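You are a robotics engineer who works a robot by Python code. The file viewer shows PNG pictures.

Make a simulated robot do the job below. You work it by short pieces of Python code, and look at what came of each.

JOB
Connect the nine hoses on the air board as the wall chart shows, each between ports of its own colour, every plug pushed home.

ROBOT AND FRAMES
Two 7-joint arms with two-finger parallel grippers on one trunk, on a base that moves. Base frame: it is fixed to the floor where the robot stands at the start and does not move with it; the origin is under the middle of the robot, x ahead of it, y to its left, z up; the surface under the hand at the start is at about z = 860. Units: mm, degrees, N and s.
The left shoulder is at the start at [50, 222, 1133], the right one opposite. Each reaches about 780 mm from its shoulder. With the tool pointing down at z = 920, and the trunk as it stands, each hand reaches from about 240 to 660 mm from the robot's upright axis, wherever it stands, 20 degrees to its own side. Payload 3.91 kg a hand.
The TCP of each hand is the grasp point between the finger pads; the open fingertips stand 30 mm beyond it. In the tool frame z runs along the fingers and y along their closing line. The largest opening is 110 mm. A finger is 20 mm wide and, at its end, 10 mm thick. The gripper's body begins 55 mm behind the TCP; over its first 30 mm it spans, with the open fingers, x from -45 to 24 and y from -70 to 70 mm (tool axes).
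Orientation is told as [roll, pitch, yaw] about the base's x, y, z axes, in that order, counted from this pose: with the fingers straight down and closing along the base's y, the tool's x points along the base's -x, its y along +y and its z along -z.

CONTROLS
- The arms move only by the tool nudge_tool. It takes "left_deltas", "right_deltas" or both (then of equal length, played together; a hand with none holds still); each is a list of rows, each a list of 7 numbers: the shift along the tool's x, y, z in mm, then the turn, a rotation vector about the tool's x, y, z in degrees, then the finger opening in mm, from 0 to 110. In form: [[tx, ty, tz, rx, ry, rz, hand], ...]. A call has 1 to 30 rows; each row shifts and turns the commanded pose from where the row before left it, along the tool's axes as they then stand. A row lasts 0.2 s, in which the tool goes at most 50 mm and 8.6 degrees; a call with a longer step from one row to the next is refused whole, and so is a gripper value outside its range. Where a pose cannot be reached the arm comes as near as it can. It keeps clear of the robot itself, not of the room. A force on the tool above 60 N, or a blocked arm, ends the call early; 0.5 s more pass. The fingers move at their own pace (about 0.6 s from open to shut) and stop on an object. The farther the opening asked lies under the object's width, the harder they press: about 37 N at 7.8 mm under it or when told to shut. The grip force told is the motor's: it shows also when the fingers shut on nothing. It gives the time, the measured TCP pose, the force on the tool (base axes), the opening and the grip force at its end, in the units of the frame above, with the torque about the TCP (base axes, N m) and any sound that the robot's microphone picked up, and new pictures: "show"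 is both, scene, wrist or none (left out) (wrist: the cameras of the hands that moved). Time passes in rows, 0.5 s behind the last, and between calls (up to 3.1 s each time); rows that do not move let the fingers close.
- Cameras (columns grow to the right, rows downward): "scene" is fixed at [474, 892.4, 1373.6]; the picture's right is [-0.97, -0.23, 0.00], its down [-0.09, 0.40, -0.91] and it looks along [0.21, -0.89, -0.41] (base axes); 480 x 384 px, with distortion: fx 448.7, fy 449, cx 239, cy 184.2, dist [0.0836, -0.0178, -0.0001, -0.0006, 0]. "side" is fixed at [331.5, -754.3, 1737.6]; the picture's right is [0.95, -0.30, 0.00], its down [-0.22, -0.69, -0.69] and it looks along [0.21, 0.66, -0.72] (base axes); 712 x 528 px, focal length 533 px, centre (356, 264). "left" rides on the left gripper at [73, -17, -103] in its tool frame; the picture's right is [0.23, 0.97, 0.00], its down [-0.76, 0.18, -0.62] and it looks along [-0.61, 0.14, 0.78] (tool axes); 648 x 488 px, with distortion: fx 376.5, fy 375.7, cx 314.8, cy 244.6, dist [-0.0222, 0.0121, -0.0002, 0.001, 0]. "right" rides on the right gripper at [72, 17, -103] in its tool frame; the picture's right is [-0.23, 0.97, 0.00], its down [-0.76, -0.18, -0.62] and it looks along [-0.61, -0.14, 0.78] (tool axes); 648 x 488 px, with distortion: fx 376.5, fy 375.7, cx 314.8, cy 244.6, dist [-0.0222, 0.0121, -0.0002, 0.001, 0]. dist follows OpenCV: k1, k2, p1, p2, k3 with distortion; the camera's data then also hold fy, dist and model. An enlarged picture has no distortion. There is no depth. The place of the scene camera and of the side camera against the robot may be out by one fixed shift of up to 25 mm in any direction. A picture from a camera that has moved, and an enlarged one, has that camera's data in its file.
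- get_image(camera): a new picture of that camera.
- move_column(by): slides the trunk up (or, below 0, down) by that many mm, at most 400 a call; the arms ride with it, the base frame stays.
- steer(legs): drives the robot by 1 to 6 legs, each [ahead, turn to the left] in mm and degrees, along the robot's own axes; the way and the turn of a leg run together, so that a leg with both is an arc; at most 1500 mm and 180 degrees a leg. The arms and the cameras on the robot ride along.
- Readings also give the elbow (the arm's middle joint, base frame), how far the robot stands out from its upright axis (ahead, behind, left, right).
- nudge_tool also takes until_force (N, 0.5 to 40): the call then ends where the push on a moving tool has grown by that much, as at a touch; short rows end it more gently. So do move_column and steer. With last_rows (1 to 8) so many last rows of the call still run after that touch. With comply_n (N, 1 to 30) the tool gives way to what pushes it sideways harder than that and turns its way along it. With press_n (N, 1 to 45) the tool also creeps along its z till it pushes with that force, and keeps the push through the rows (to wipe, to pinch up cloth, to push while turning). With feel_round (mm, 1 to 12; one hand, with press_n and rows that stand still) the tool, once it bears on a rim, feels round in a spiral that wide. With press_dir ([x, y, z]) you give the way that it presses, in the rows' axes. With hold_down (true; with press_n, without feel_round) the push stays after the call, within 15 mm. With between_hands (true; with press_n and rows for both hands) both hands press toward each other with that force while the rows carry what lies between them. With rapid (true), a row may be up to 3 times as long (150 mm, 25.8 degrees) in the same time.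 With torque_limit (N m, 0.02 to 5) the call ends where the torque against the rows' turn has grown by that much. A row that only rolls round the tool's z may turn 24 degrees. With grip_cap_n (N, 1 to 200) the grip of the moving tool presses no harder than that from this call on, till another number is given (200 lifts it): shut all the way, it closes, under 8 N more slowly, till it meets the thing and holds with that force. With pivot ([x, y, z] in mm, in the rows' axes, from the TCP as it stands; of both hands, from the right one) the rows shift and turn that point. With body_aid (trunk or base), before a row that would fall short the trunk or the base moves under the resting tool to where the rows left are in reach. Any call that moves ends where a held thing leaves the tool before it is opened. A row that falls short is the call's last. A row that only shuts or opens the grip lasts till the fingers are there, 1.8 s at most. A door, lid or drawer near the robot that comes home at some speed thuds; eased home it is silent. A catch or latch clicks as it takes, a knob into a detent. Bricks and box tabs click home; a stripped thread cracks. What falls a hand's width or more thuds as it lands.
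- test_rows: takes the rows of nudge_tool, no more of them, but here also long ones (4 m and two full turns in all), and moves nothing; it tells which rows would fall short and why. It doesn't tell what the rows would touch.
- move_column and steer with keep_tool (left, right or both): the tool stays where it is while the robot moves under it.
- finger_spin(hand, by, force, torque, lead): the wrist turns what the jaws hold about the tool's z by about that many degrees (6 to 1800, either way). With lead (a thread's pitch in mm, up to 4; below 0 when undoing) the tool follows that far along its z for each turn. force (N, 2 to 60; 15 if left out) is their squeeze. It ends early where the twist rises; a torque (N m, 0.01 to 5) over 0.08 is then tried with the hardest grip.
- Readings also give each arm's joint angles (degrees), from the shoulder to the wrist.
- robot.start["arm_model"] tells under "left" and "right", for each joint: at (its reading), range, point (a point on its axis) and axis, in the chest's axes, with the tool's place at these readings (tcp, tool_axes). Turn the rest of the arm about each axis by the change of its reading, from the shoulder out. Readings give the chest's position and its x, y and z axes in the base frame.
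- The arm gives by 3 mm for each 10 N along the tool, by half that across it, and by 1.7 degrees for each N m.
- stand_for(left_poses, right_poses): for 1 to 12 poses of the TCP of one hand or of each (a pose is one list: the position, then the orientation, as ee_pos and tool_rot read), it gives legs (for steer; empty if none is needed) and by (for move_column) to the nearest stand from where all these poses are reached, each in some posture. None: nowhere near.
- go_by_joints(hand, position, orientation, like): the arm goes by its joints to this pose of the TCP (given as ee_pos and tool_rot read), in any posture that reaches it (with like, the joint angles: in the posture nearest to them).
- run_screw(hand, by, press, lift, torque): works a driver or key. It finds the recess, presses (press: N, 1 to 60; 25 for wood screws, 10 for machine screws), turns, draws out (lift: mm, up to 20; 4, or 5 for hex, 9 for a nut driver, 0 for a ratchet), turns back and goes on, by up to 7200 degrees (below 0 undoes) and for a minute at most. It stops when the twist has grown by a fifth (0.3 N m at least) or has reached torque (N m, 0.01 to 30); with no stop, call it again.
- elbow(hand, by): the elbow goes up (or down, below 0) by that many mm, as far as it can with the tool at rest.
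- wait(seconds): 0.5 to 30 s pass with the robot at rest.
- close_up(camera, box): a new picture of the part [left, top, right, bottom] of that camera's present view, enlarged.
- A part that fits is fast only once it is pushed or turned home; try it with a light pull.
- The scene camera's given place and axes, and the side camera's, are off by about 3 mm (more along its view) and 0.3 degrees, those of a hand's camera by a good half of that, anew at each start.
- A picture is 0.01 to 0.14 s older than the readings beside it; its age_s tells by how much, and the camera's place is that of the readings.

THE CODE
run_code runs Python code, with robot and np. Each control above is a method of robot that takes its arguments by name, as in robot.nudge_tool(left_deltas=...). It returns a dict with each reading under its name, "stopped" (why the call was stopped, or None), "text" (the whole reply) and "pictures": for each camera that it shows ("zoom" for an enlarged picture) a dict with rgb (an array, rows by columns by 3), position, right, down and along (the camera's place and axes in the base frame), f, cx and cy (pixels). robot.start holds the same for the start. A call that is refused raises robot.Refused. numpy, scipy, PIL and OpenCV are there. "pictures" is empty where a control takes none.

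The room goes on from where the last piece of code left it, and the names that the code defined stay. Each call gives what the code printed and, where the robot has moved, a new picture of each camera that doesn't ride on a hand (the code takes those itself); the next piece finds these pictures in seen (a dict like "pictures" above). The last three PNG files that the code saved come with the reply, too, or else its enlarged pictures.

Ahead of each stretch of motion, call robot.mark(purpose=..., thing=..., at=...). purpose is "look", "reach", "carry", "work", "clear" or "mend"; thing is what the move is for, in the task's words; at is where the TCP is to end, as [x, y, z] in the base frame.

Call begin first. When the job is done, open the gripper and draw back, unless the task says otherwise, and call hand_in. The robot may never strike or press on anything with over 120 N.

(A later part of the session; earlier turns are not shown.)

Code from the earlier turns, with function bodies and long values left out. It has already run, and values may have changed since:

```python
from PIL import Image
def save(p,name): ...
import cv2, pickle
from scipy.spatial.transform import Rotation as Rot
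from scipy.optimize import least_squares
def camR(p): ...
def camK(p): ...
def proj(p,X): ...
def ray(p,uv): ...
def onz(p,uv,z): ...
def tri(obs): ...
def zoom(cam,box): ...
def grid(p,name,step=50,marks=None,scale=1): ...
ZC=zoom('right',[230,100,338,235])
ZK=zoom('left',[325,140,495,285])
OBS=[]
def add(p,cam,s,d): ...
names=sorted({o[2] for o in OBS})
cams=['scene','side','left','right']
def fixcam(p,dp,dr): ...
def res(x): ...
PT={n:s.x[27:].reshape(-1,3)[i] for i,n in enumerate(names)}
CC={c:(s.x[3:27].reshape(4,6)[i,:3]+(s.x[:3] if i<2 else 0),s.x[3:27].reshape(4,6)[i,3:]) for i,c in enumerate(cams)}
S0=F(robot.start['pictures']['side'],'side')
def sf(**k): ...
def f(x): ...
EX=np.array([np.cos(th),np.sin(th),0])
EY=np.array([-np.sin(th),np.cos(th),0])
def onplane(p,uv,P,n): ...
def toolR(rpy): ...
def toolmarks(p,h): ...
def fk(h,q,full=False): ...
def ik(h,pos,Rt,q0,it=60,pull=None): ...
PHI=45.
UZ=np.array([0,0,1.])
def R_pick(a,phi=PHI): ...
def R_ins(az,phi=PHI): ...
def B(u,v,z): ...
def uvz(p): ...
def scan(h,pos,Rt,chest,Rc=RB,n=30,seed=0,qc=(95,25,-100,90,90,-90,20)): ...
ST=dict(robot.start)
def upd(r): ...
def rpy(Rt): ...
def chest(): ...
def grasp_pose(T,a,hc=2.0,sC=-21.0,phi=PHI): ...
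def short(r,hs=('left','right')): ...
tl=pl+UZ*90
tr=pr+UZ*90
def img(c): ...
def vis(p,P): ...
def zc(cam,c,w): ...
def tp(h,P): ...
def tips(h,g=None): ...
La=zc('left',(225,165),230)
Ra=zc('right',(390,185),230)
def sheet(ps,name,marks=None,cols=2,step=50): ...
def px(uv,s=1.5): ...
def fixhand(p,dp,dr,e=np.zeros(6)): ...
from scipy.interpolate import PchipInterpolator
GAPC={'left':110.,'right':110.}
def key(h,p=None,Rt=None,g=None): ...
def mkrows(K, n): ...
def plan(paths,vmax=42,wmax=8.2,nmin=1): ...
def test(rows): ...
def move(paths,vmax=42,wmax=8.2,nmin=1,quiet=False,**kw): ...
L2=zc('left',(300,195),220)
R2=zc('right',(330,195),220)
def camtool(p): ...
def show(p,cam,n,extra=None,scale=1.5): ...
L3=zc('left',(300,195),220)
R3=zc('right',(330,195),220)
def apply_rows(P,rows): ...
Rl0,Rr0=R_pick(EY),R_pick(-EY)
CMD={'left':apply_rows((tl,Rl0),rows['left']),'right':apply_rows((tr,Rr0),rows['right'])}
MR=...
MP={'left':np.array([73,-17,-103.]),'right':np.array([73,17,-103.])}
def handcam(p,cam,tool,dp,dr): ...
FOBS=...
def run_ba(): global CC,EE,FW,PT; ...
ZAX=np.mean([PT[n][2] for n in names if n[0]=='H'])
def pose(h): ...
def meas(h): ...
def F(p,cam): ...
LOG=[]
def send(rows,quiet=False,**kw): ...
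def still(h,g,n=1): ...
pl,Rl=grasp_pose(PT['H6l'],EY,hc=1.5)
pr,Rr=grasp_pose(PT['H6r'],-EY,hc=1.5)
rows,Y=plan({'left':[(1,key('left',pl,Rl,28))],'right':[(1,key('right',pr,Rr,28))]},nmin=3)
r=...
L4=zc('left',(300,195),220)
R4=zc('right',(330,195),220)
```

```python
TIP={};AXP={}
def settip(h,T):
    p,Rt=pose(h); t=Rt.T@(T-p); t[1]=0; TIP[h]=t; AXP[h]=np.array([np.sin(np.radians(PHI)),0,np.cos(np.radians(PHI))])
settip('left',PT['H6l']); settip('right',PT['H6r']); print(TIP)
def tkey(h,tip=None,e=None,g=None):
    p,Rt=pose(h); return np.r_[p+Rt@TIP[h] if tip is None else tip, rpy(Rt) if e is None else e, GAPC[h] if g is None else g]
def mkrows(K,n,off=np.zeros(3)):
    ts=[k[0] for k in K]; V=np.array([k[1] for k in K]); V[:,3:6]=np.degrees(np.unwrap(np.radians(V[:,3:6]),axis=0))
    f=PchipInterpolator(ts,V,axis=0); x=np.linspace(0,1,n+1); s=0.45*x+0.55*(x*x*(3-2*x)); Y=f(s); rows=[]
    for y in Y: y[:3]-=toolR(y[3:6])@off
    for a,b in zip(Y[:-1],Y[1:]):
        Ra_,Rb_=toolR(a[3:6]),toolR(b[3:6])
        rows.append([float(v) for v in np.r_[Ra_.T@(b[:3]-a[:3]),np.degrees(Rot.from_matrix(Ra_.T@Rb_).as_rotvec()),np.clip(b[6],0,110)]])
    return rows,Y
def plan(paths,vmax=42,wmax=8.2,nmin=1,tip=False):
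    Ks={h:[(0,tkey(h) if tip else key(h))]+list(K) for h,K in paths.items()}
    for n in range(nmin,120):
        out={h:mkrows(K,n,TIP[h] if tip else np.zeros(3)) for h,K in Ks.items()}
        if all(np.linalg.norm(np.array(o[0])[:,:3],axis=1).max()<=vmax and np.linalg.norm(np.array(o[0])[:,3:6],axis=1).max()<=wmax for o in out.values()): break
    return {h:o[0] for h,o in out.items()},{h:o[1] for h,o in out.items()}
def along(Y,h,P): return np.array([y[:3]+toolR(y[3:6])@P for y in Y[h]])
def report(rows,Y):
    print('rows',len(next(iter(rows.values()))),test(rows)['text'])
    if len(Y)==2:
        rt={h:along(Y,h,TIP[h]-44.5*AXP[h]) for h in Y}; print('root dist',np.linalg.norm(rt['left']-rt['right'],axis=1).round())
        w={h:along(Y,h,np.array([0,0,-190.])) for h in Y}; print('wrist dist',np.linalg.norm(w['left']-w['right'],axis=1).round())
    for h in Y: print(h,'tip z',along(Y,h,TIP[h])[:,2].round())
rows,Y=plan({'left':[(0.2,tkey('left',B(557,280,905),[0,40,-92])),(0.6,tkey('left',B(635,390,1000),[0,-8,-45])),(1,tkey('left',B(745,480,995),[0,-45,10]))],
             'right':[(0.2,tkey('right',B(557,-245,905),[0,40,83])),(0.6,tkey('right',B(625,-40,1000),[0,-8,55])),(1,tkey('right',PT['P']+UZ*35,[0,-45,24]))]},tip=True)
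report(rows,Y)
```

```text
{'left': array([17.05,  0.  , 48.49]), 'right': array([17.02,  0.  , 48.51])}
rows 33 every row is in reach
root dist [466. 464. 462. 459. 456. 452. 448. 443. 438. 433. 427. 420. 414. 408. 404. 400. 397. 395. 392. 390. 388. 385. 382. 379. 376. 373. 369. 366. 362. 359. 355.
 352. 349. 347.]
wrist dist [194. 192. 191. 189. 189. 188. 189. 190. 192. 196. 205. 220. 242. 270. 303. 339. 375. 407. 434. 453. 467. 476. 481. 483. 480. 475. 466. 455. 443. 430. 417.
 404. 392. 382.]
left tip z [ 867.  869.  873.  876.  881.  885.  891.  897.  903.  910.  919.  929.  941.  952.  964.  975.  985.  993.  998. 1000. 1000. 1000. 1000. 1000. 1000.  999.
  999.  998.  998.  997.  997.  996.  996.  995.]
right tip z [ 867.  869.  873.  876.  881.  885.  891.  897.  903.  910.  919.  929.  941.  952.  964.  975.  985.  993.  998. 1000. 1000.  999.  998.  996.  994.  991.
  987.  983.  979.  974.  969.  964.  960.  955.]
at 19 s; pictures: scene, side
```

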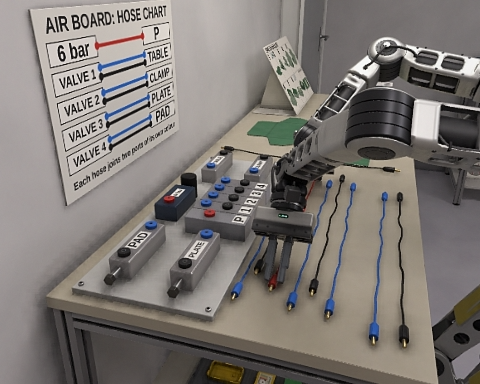

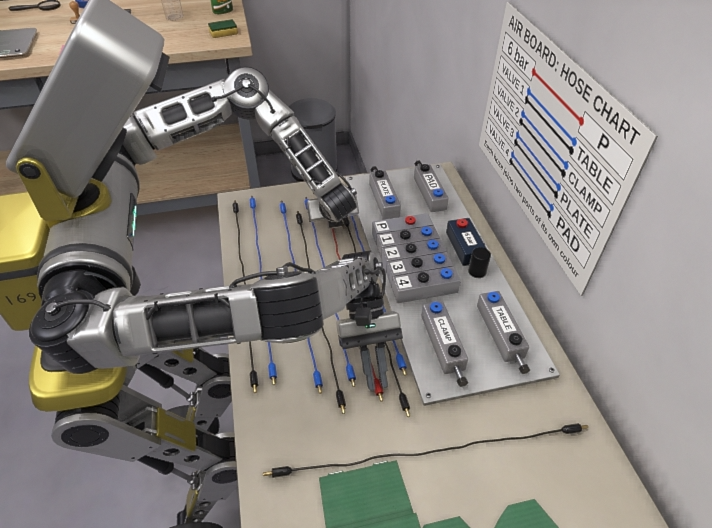

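```python
rows,Y=plan({'left':[(0.2,tkey('left',B(557,278,912),[0,35,-87])),(0.6,tkey('left',B(635,385,1000),[0,-10,-40])),(1,tkey('left',B(745,480,995),[0,-45,8]))],
             'right':[(0.2,tkey('right',B(557,-238,912),[0,35,82])),(0.6,tkey('right',B(625,-35,1000),[0,-10,55])),(1,tkey('right',PT['P']+UZ*30,[0,-45,24]))]},tip=True,wmax=8.5)
report(rows,Y)
robot.mark(purpose='carry',thing='red hose to port P',at=list(Y['right'][-1][:3]))
r=send(rows)
def tipw(h): 
    p,Rt=pose(h); return p+Rt@TIP[h]
def himg(h):
    p=img(h); p['tool']=pose(h); return p
L5=himg('left');R5=himg('right')
show(L5,'left','a.png',extra=tipw('left'));show(R5,'right','b.png',extra=tipw('right'))
z=zoom('scene',[40,100,340,330]); show(z,'scene','c.png',extra=[tipw('left'),tipw('right')],scale=2)
```

```text
rows 29 every row is in reach
root dist [466. 463. 459. 455. 450. 444. 437. 431. 424. 417. 410. 404. 398. 394. 391. 388. 386. 383. 380. 377. 374. 371. 368. 364. 361. 358. 355. 352. 349. 347.]
wrist dist [194. 194. 194. 195. 198. 201. 207. 214. 224. 240. 263. 291. 323. 357. 390. 419. 442. 458. 469. 475. 476. 474. 468. 458. 447. 435. 422. 409. 398. 387.]
left tip z [ 867.  871.  876.  881.  887.  894.  902.  910.  918.  929.  940.  952.  965.  976.  986.  994.  999. 1000. 1000. 1000. 1000. 1000.  999.  999.  998.  998.
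  997.  996.  996.  995.]
right tip z [ 867.  871.  876.  881.  887.  894.  902.  910.  918.  929.  940.  952.  965.  976.  986.  994.  999. 1000.  999.  998.  996.  993.  989.  984.  979.  973.
  967.  961.  955.  950.]
t=25.2
 l uvz [ 721.2  474.8 1040.9] rpy [ -0.2 -45.2   8.1] F [ 0.3 -0.6 -0.4] gap 12.5/37N q [ 112   53 -121   64   88  -43   28] elb [ 338  430 1194]
 r uvz [708.9 125.5 997.4] rpy [  0.1 -44.9  23.7] F [ 0.7 -0.8 -0.6] gap 12.7/37N q [ 103   -7 -116   54   87  -39   44] elb [ 403 -192 1189]
 chest [75.4, -2.3, 1130.7] left joints allow a turn about the tool's z of: [200.0, -140.0] | right joints allow a turn about the tool's z of: [130.0, -210.0] | stops so far: 1
   left meas-cmd [-2.1 -0.3 -0.4] [-0.1 -0.2 -0. ]
   right meas-cmd [1.2 0.2 0.7] [ 0.   0.1 -0.2]
at 25 s; pictures: scene, side, a.png, b.png, c.png
```

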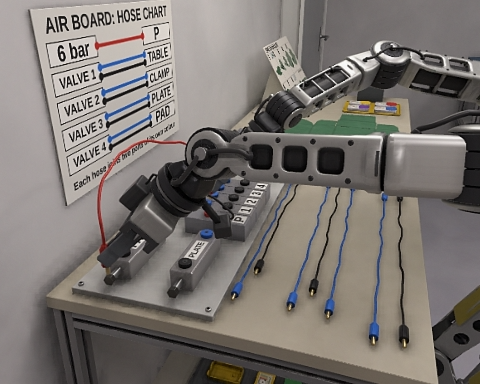

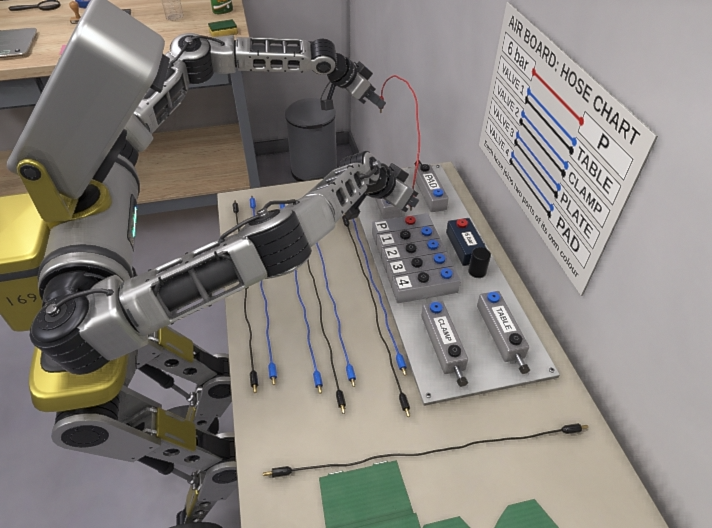

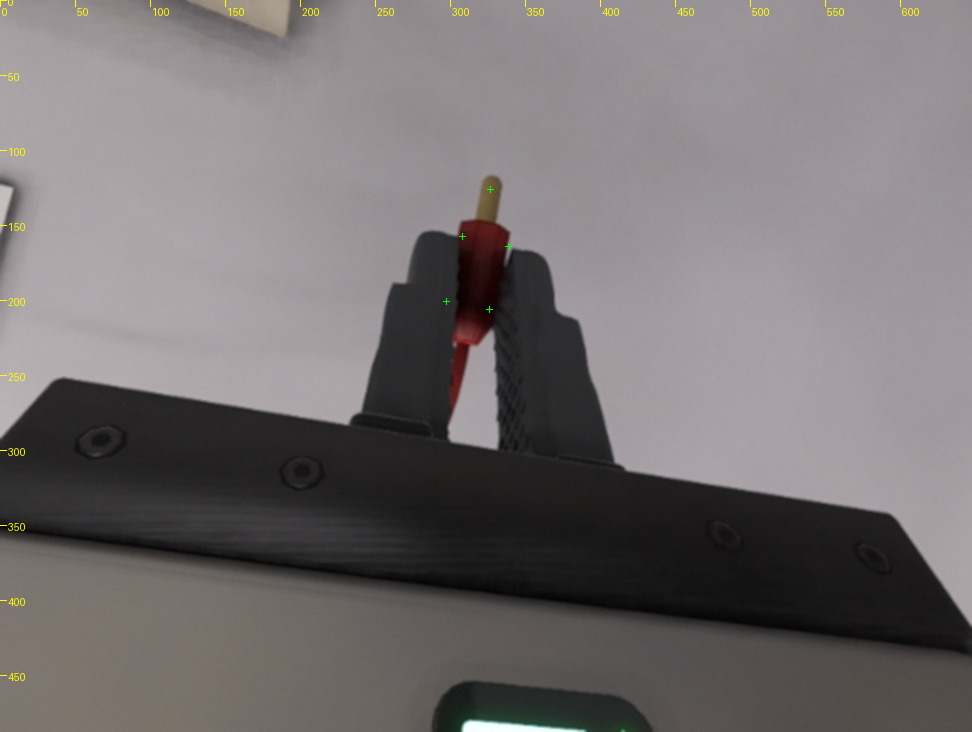

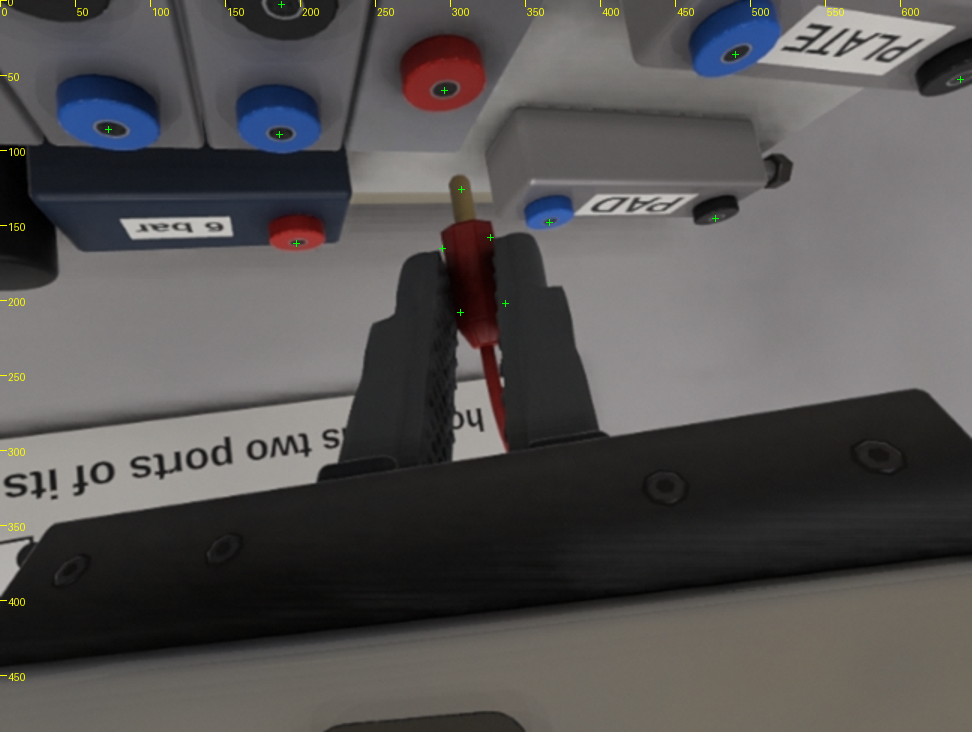

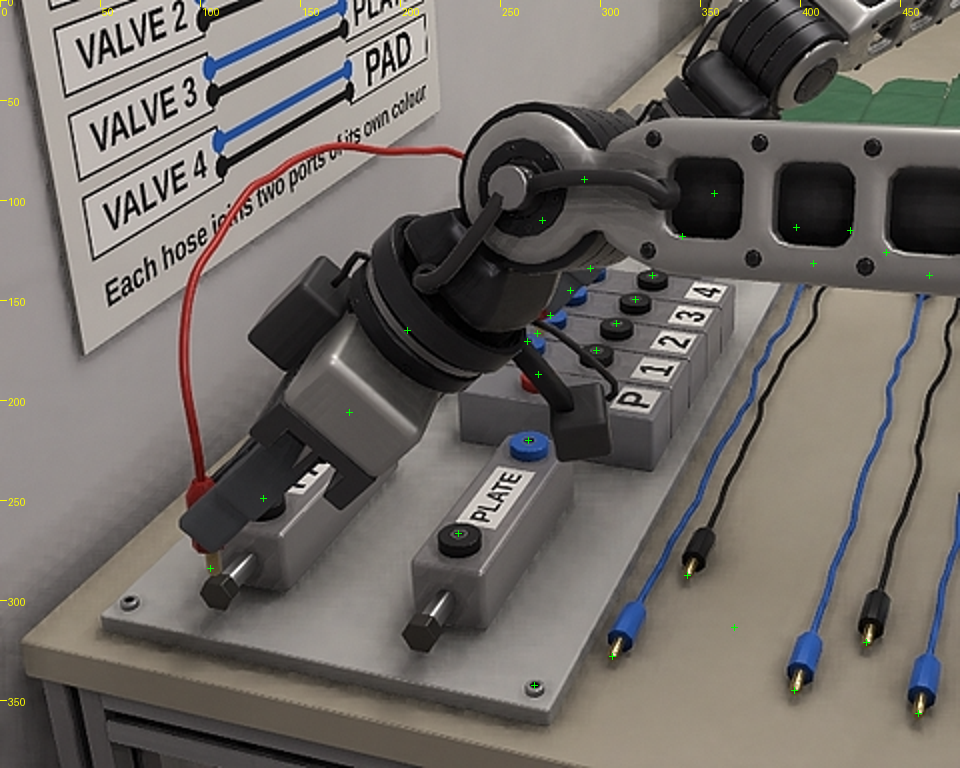

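```python
PORTS=[n for n in names if n[0] not in 'Hs']
def ortho(q,c,half=9,res=0.1):
    g=np.arange(-half,half+1e-6,res); U,V=np.meshgrid(g,g)
    P=c+U.reshape(-1,1)*EX+V.reshape(-1,1)*EY; uv=proj(q,P).astype(np.float32).reshape(len(g),len(g),2)
    return cv2.remap(q['rgb'],uv[...,0],uv[...,1],cv2.INTER_CUBIC),g
def ringfit(q,c,r0=3.85):
    im,g=ortho(q,c); gr=im.min(axis=2).astype(np.float32)
    k=np.arange(-52,53)*0.1; rr=np.hypot(*np.meshgrid(k,k))
    ring=np.exp(-((rr-r0)/0.35)**2); ins=(rr<r0-1.0)*1.0; out=((rr>r0+0.8)&(rr<5.2))*1.0
    T=(ring/ring.sum()-0.6*ins/ins.sum()-0.4*out/out.sum()).astype(np.float32)
    M=cv2.matchTemplate(gr,T,cv2.TM_CCORR); iy,ix=np.unravel_index(M.argmax(),M.shape)
    du,dv=g[ix+52],g[iy+52]; im=im.copy(); cv2.circle(im,(ix+52,iy+52),2,(0,255,0),-1)
    return c+du*EX+dv*EY,float(M.max()),im
def seeports(h,want=None,minsc=8,dbg=None):
    base=F(himg(h),h); obs=[]; ims=[]
    for n in (want or PORTS):
        d=PT[n]-base['position']; dist=np.linalg.norm(d)
        if d@base['along']<40 or dist>270 or -d[2]/dist<0.24: continue
        uv=proj(base,PT[n])[0]
        if not(14<uv[0]<634 and 12<uv[1]<235): continue
        z=zc(h,uv,115); q=F(z,h); X,sc,im=ringfit(q,PT[n])
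        cv2.putText(im,'%s %.0f'%(n,sc),(2,14),0,0.5,(255,255,0),1); ims.append(im)
        if sc>minsc: obs.append((n,z,proj(q,X)[0],uvz(X-PT[n])[:2],sc))
    if dbg and ims: Image.fromarray(np.hstack(ims)).save(dbg)
    return obs
def solvepose(h,obs,target=None):
    t,Rt=pose(h); c=t+Rt@TIP[h]
    def tool(x):
        dR=Rot.from_rotvec(np.radians(x[3:])).as_matrix(); return c+x[:3]+dR@(t-c),dR@Rt
    def res(x):
        r=list(x[:3]/1.0)+list(x[3:]/0.15)
        for n,z,uv,_,sc in obs:
            q=handcam(z,h,tool(x),*CC[h]); dist=np.linalg.norm(PT[n]-q['position'])
            r+=list((proj(q,PT[n])[0]-uv)*dist/q['f']/(0.12 if n==target else 0.25))
        return r
    s=least_squares(res,np.zeros(6),loss='soft_l1',f_scale=2); return s.x,s.fun[6:]
obs=seeports('right',dbg='a.png')
for o in obs: print(o[0],o[3],round(o[4]))
x,f=solvepose('right',obs,'P'); print('tip err',uvz(x[:3]),x[3:],f)
z=zc('right',(306,125),150); show(z,'right','b.png',extra=[tipw('right'),tipw('right')+UZ*11.2])
p,Rt=pose('right'); c=proj(S0,tipw('right'))[0]; z=zc('side',c,100); show(z,'side','c.png',extra=[tipw('right'),tipw('right')+UZ*44.5])
```

```text
1b [-0.2  0.6] 62
2b [-0.1  0.8] 58
P [-0.1  0.2] 52
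PLb [-0.4 -0.2] 60
bar [-0.7  0.7] 55
tip err [-0.45 -0.51  0.44] [ 0.01 -0.01 -0.15] [-0.4   0.08 -0.43  0.16  0.67 -0.37 -0.44  0.43 -0.03  0.13]
at 25 s; pictures: a.png, b.png, c.png
```

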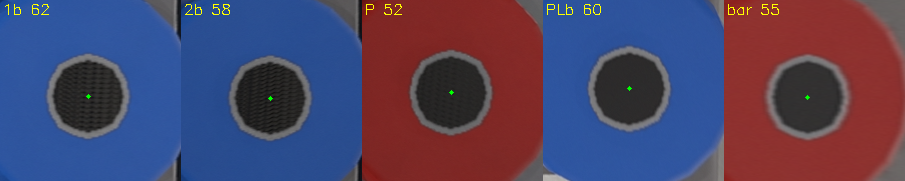

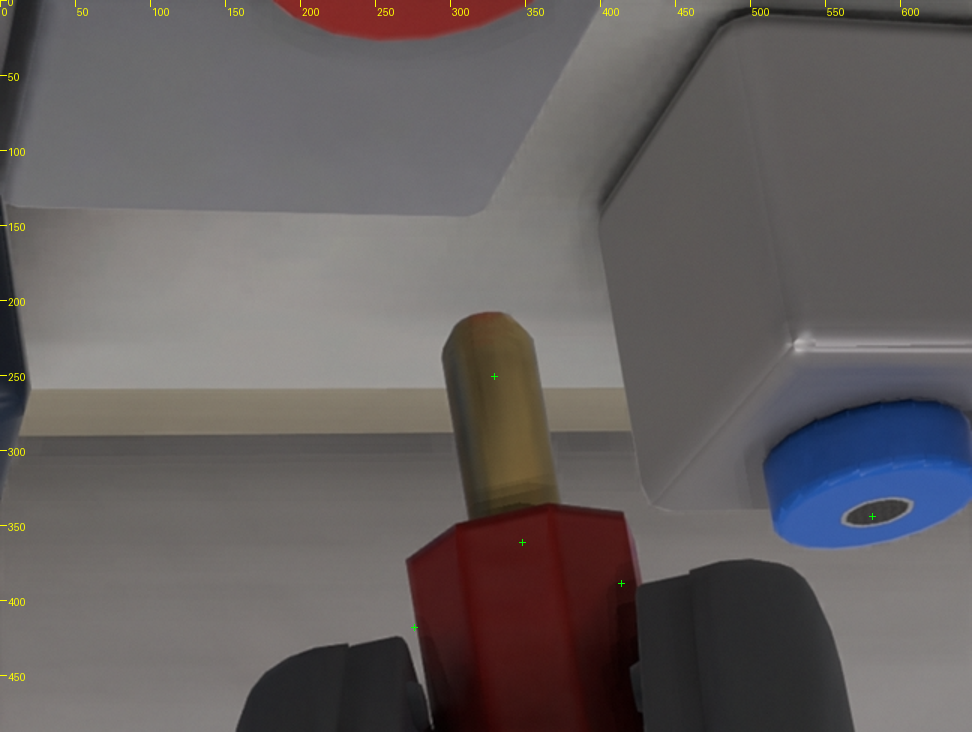

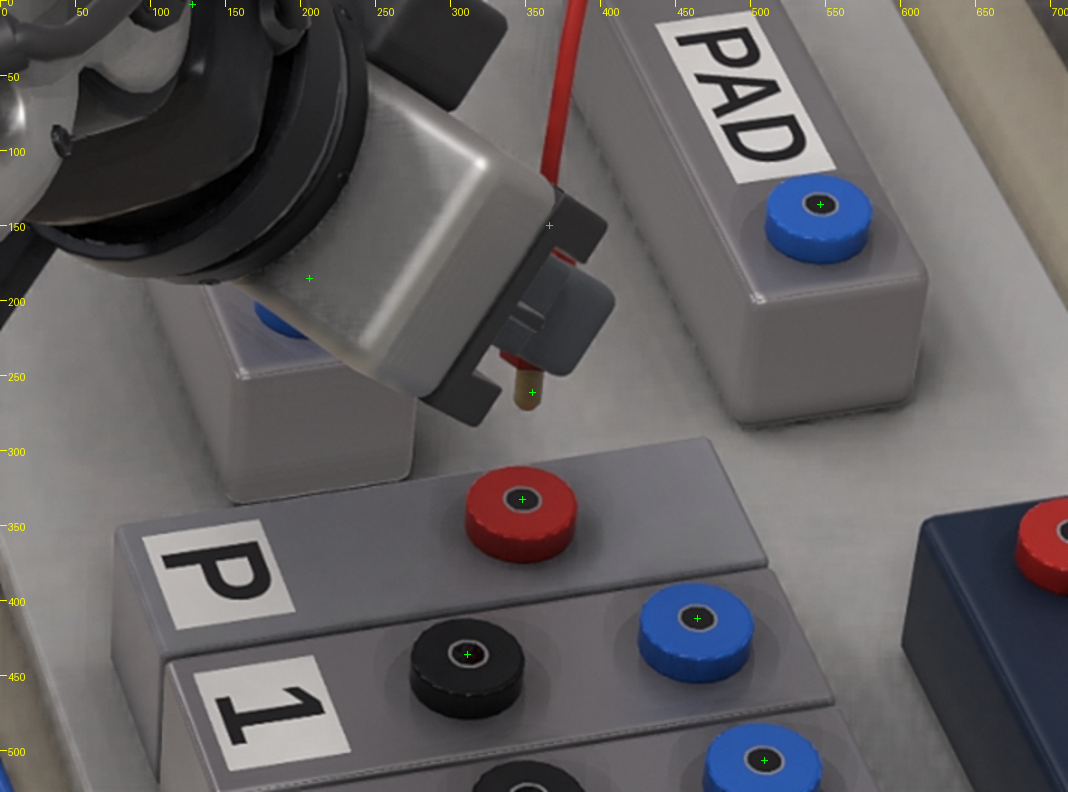

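```python
def rel(h,d,n,g=None):
    Rt=pose(h)[1]; v=Rt.T@np.array(d,float)/n
    return [[float(v[0]),float(v[1]),float(v[2]),0,0,0,GAPC[h] if g is None else float(g)] for _ in range(n)]
corr=B(0.7,0.9,0)
robot.mark(purpose='work',thing='red plug into port P',at=list(pose('right')[0]-UZ*42))
rows,Y=plan({'right':[(0.6,tkey('right',PT['P']+corr+UZ*13)),(1,tkey('right',PT['P']+corr+UZ*2))]},tip=True,nmin=4)
r=send(rows)
r=send({'right':rel('right',-UZ*16,8)},until_force=12)
print(uvz(tipw('right')-PT['P']),r['right_wrist_torque'])
z=zc('right',(306,150),220); show(z,'right','b.png',extra=[tipw('right'),tipw('right')+UZ*11.2])
z=zc('side',proj(S0,PT['P'])[0],100); show(z,'side','c.png',extra=[tipw('right'),tipw('right')+UZ*44.5])
```

```text
t=26.4
 r uvz [707.8 124.9 968.5] rpy [  0.1 -44.9  23.8] F [ 0.2 -0.1  0.7] gap 12.7/37N q [ 100   -8 -117   54   84  -37   46] elb [ 405 -192 1173]
 chest [75.5, -2.4, 1130.7] right joints allow a turn about the tool's z of: [130.0, -210.0] | stops so far: 1
   right meas-cmd [-0.6 -1.3 -0.2] [ 0.   0.1 -0.1]
t=28.3
 r uvz [708.9 125.3 959. ] rpy [  0.1 -45.9  24. ] F [-0.7  0.4 10.2] gap 12.7/37N q [ 100   -8 -120   53   83  -34   48] elb [ 401 -190 1173]
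 chest [74.4, -1.9, 1131.3] right joints allow a turn about the tool's z of: [130.0, -220.0] | stops so far: 1
   right meas-cmd [ 0.5 -0.9  6.3] [ 0.4 -0.8  0.1]
[  0.7   0.9 -14. ] [0.15, -0.17, 0.03]
at 28 s; pictures: scene, side, b.png, c.png
```

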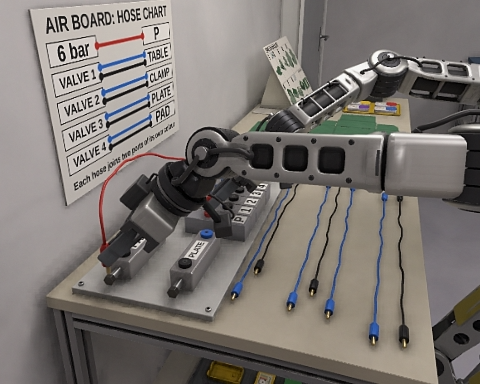

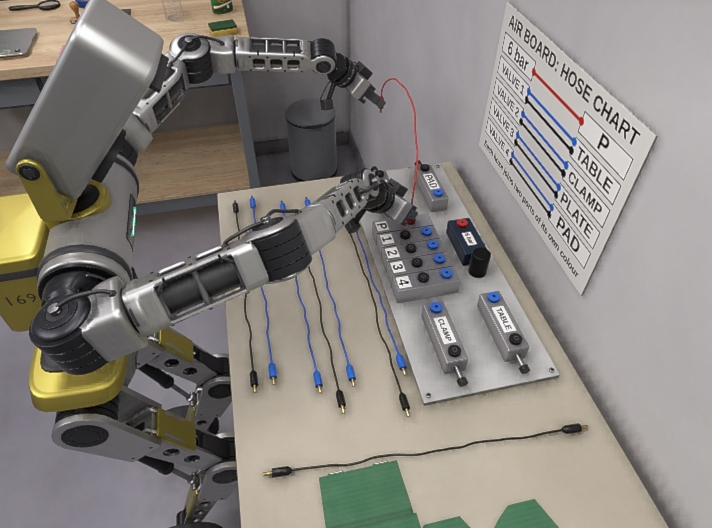

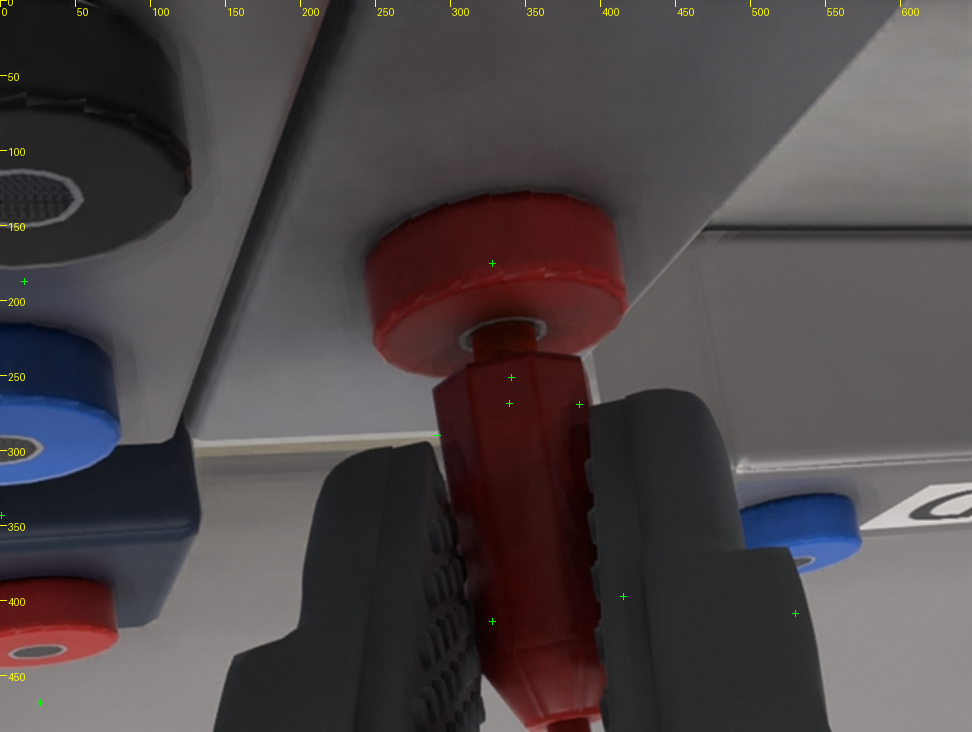

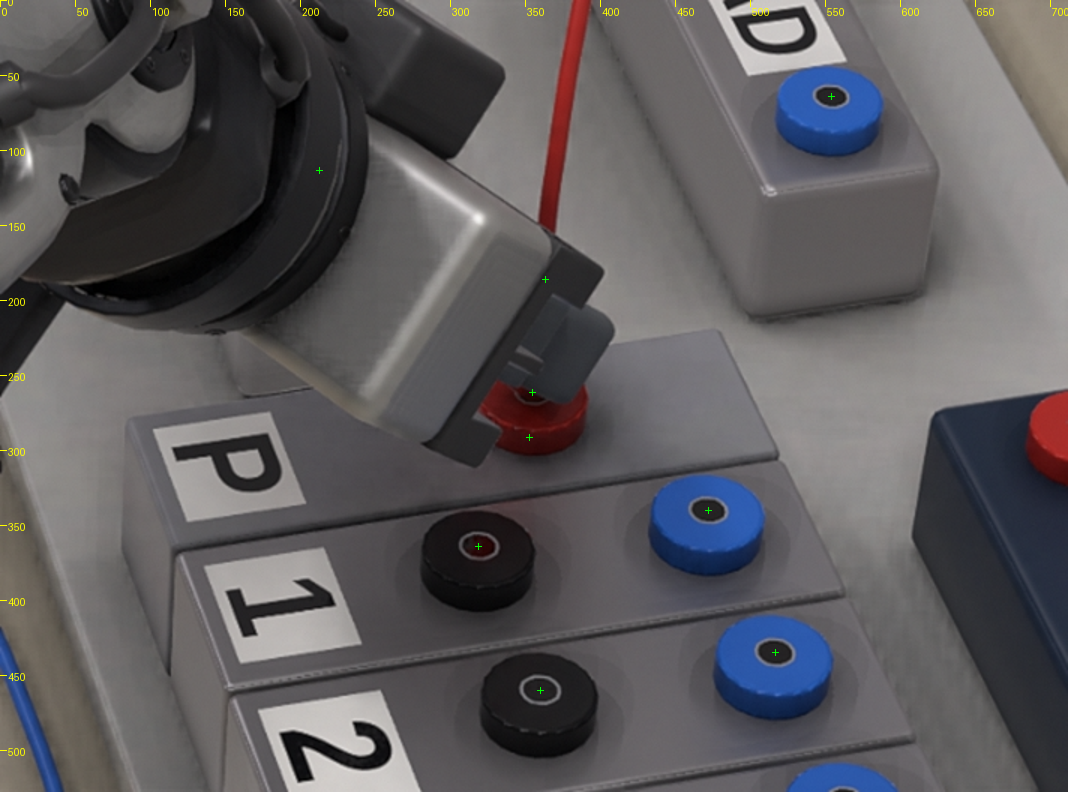

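```python
r=send({'right':rel('right',-UZ*10,5)},until_force=12)
print(uvz(meas('right')[0]+meas('right')[1]@TIP['right']-PT['P']),r['right_wrist_torque'])
z=zc('right',(306,150),220); grid(z,'b.png',scale=1.5)
```

```text
t=29.5
 r uvz [707.7 124.8 953.2] rpy [  0.  -45.9  24. ] F [-3.5 -1.4 16.7] gap 12.7/37N q [  99   -8 -120   53   82  -34   49] elb [ 405 -190 1166]
 chest [73.9, -3.2, 1131.8] right joints allow a turn about the tool's z of: [130.0, -220.0] | heard: snap | stops so far: 1
   right meas-cmd [-0.7 -1.4 10.5] [ 0.4 -0.8 -0. ]
[  0.65  -0.16 -13.11] [0.06, -0.14, -0.01]
at 30 s; pictures: scene, side, b.png
```

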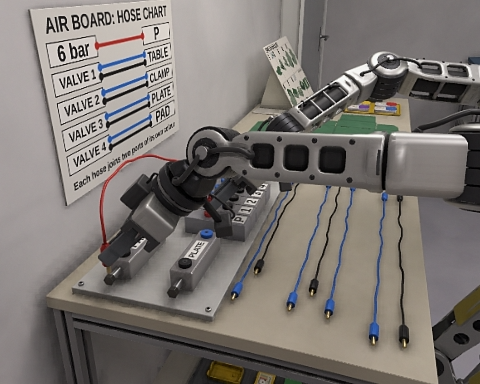

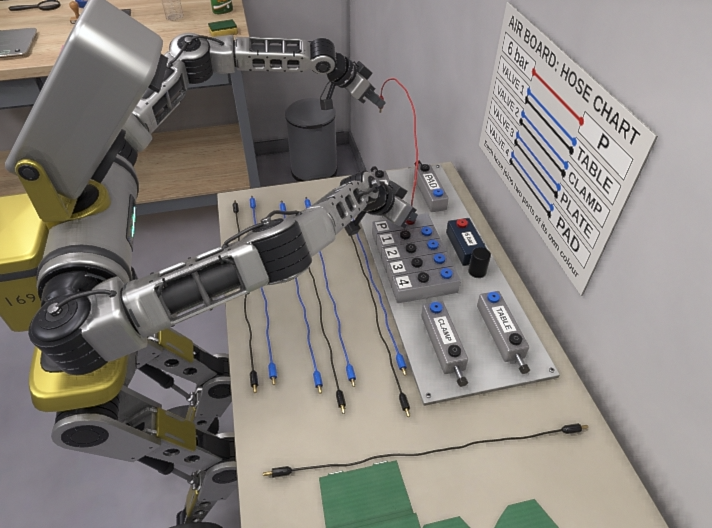

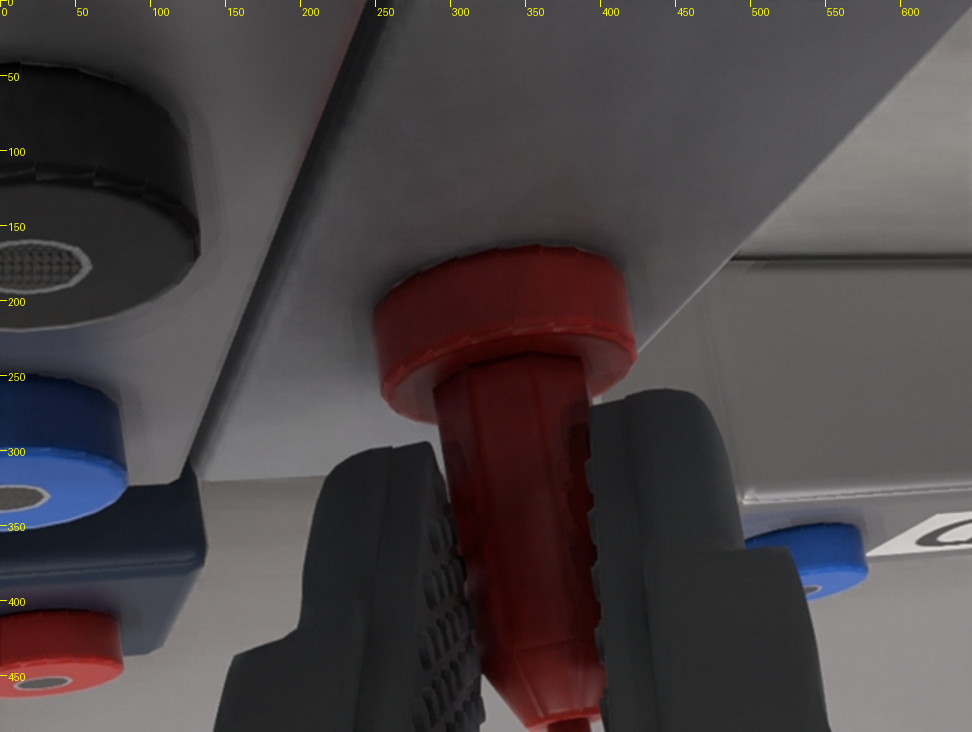

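```python
robot.mark(purpose='work',thing='red plug in port P, light pull',at=list(pose('right')[0]+UZ*14))
r=send({'right':rel('right',UZ*13.5,3)})
print(uvz(meas('right')[0]+meas('right')[1]@TIP['right']-PT['P']),r['right_wrist_torque'])
z=zc('right',(306,150),220); grid(z,'b.png',scale=1.5)
```

```text
t=30.3
 r uvz [708.1 125.  953.4] rpy [ -0.1 -45.2  24. ] F [ 2.6  1.7 -1.5] gap 12.7/36N q [  99   -8 -119   53   83  -35   48] elb [ 400 -190 1167]
 chest [75.4, -3.0, 1130.7] right joints allow a turn about the tool's z of: [130.0, -220.0] | stops so far: 1
   right meas-cmd [-0.3 -1.2 -2.8] [ 0.  -0.2 -0.1]
[  0.58  -0.27 -13.19] [0.04, -0.11, 0.02]
at 30 s; pictures: scene, side, b.png
```

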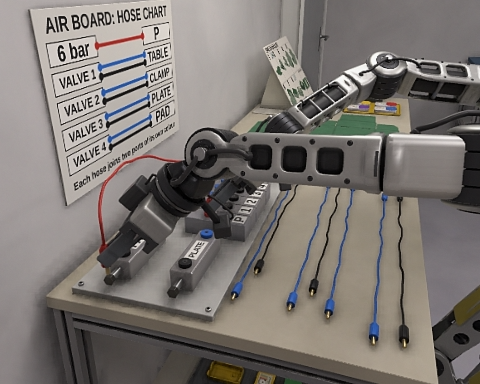

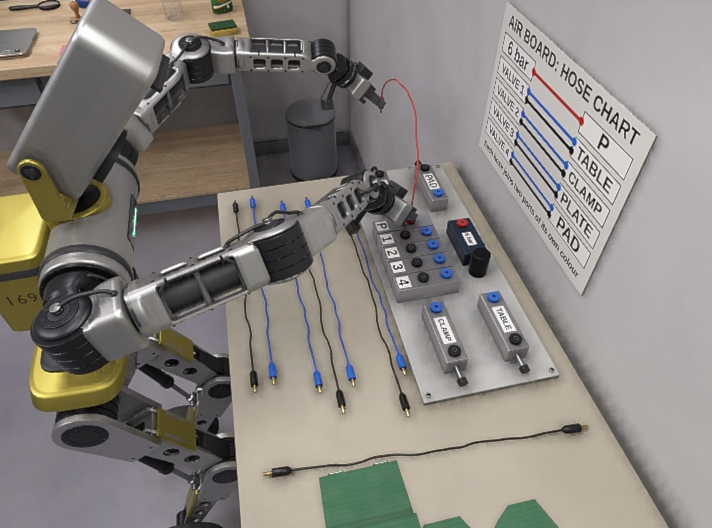

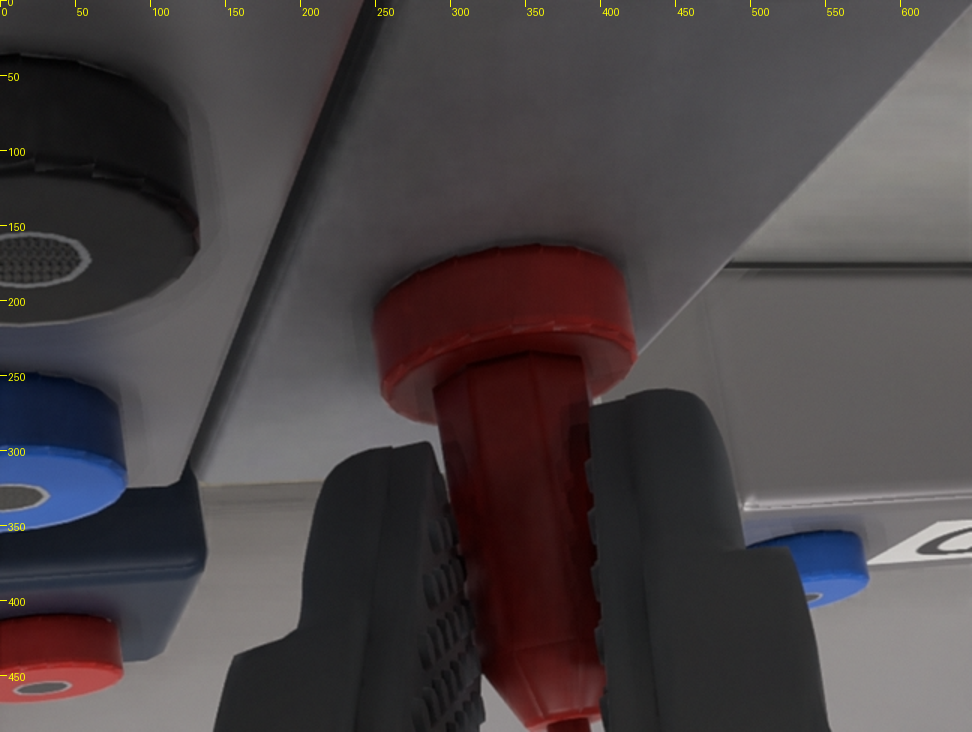

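```python
TIP0=TIP['left'].copy()
def release(h,thing,back=45,g=27):
    p,Rt=pose(h); robot.mark(purpose='clear',thing=thing,at=list(p-Rt[:,2]*back))
    return send({h:still(h,g,1)+[[0,0,-back*f,0,0,0,g] for f in(0.15,0.4,0.45)]})
r=release('right','red plug in port P')
EPK={'left':[0,45,-94.65],'right':[0,45,85.35]}
rows,Y=plan({'left':[(0.3,tkey('left',B(785,420,995),[0,-45,3])),(0.7,tkey('left',B(832,200,975),[0,-45,-13])),(1,tkey('left',PT['bar']+UZ*24,[0,-45,-18]))],
             'right':[(0.45,tkey('right',B(610,-20,985),[0,-8,50])),(1,tkey('right',PT['H5r']+UZ*45,EPK['right'],28))]},tip=True,wmax=8.5)
report(rows,Y)
robot.mark(purpose='carry',thing='red hose to port 6 bar',at=list(Y['left'][-1][:3]))
r=send(rows)
L5=himg('left'); show(L5,'left','a.png',extra=tipw('left'))
z=zc('side',(440,190),260); grid(z,'b.png',scale=1.5)
z=zc('scene',(200,160),220); grid(z,'c.png',scale=2)
```

```text
t=31.8
 r uvz [681.5 110.4 986.6] rpy [  0. -45.  24.] F [ 0.3 -0.8  0.2] gap 27.9/0N q [ 107   -3 -120   68   79  -36   58] elb [ 397 -216 1209]
 chest [75.3, -2.0, 1133.3] right joints allow a turn about the tool's z of: [120.0, -230.0] | stops so far: 1
   right meas-cmd [ 1.  -0.5 -1.4] [-0.  0. -0.]
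rows 20 every row is in reach
root dist [365. 370. 376. 382. 388. 393. 397. 401. 400. 392. 383. 375. 371. 373. 380. 388. 398. 409. 419. 429. 437.]
wrist dist [404. 409. 415. 420. 424. 426. 425. 421. 409. 388. 361. 331. 303. 279. 262. 249. 242. 241. 244. 250. 257.]
left tip z [995. 995. 995. 995. 995. 995. 995. 995. 994. 992. 988. 984. 980. 976. 972. 967. 961. 956. 952. 948. 944.]
right tip z [942. 947. 953. 959. 966. 972. 977. 981. 984. 985. 984. 982. 977. 971. 963. 955. 945. 936. 927. 918. 912.]
t=36.4
 l uvz [817.  105.6 989.4] rpy [  0.  -45.  -18.1] F [-0.2  0.7  0. ] gap 12.5/37N q [  95    7 -108   35   94  -40   19] elb [ 439  212 1151]
 r uvz [ 515.9 -181.   934.5] rpy [ 0.1 45.  85.4] F [-0.8  0.6  0.2] gap 27.9/0N q [ 111   13 -130   94   96  -99  -18] elb [ 384 -296 1227]
 chest [75.3, -2.1, 1133.4] left joints allow a turn about the tool's z of: [190.0, -150.0] | right joints allow a turn about the tool's z of: [190.0, -150.0] | stops so far: 1
   left meas-cmd [-0.4  0.4 -1.3] [ 0.   0.  -0.1]
   right meas-cmd [ 1.8 -1.   0.5] [ 0.   0.1 -0. ]
at 36 s; pictures: scene, side, a.png, b.png, c.png
```

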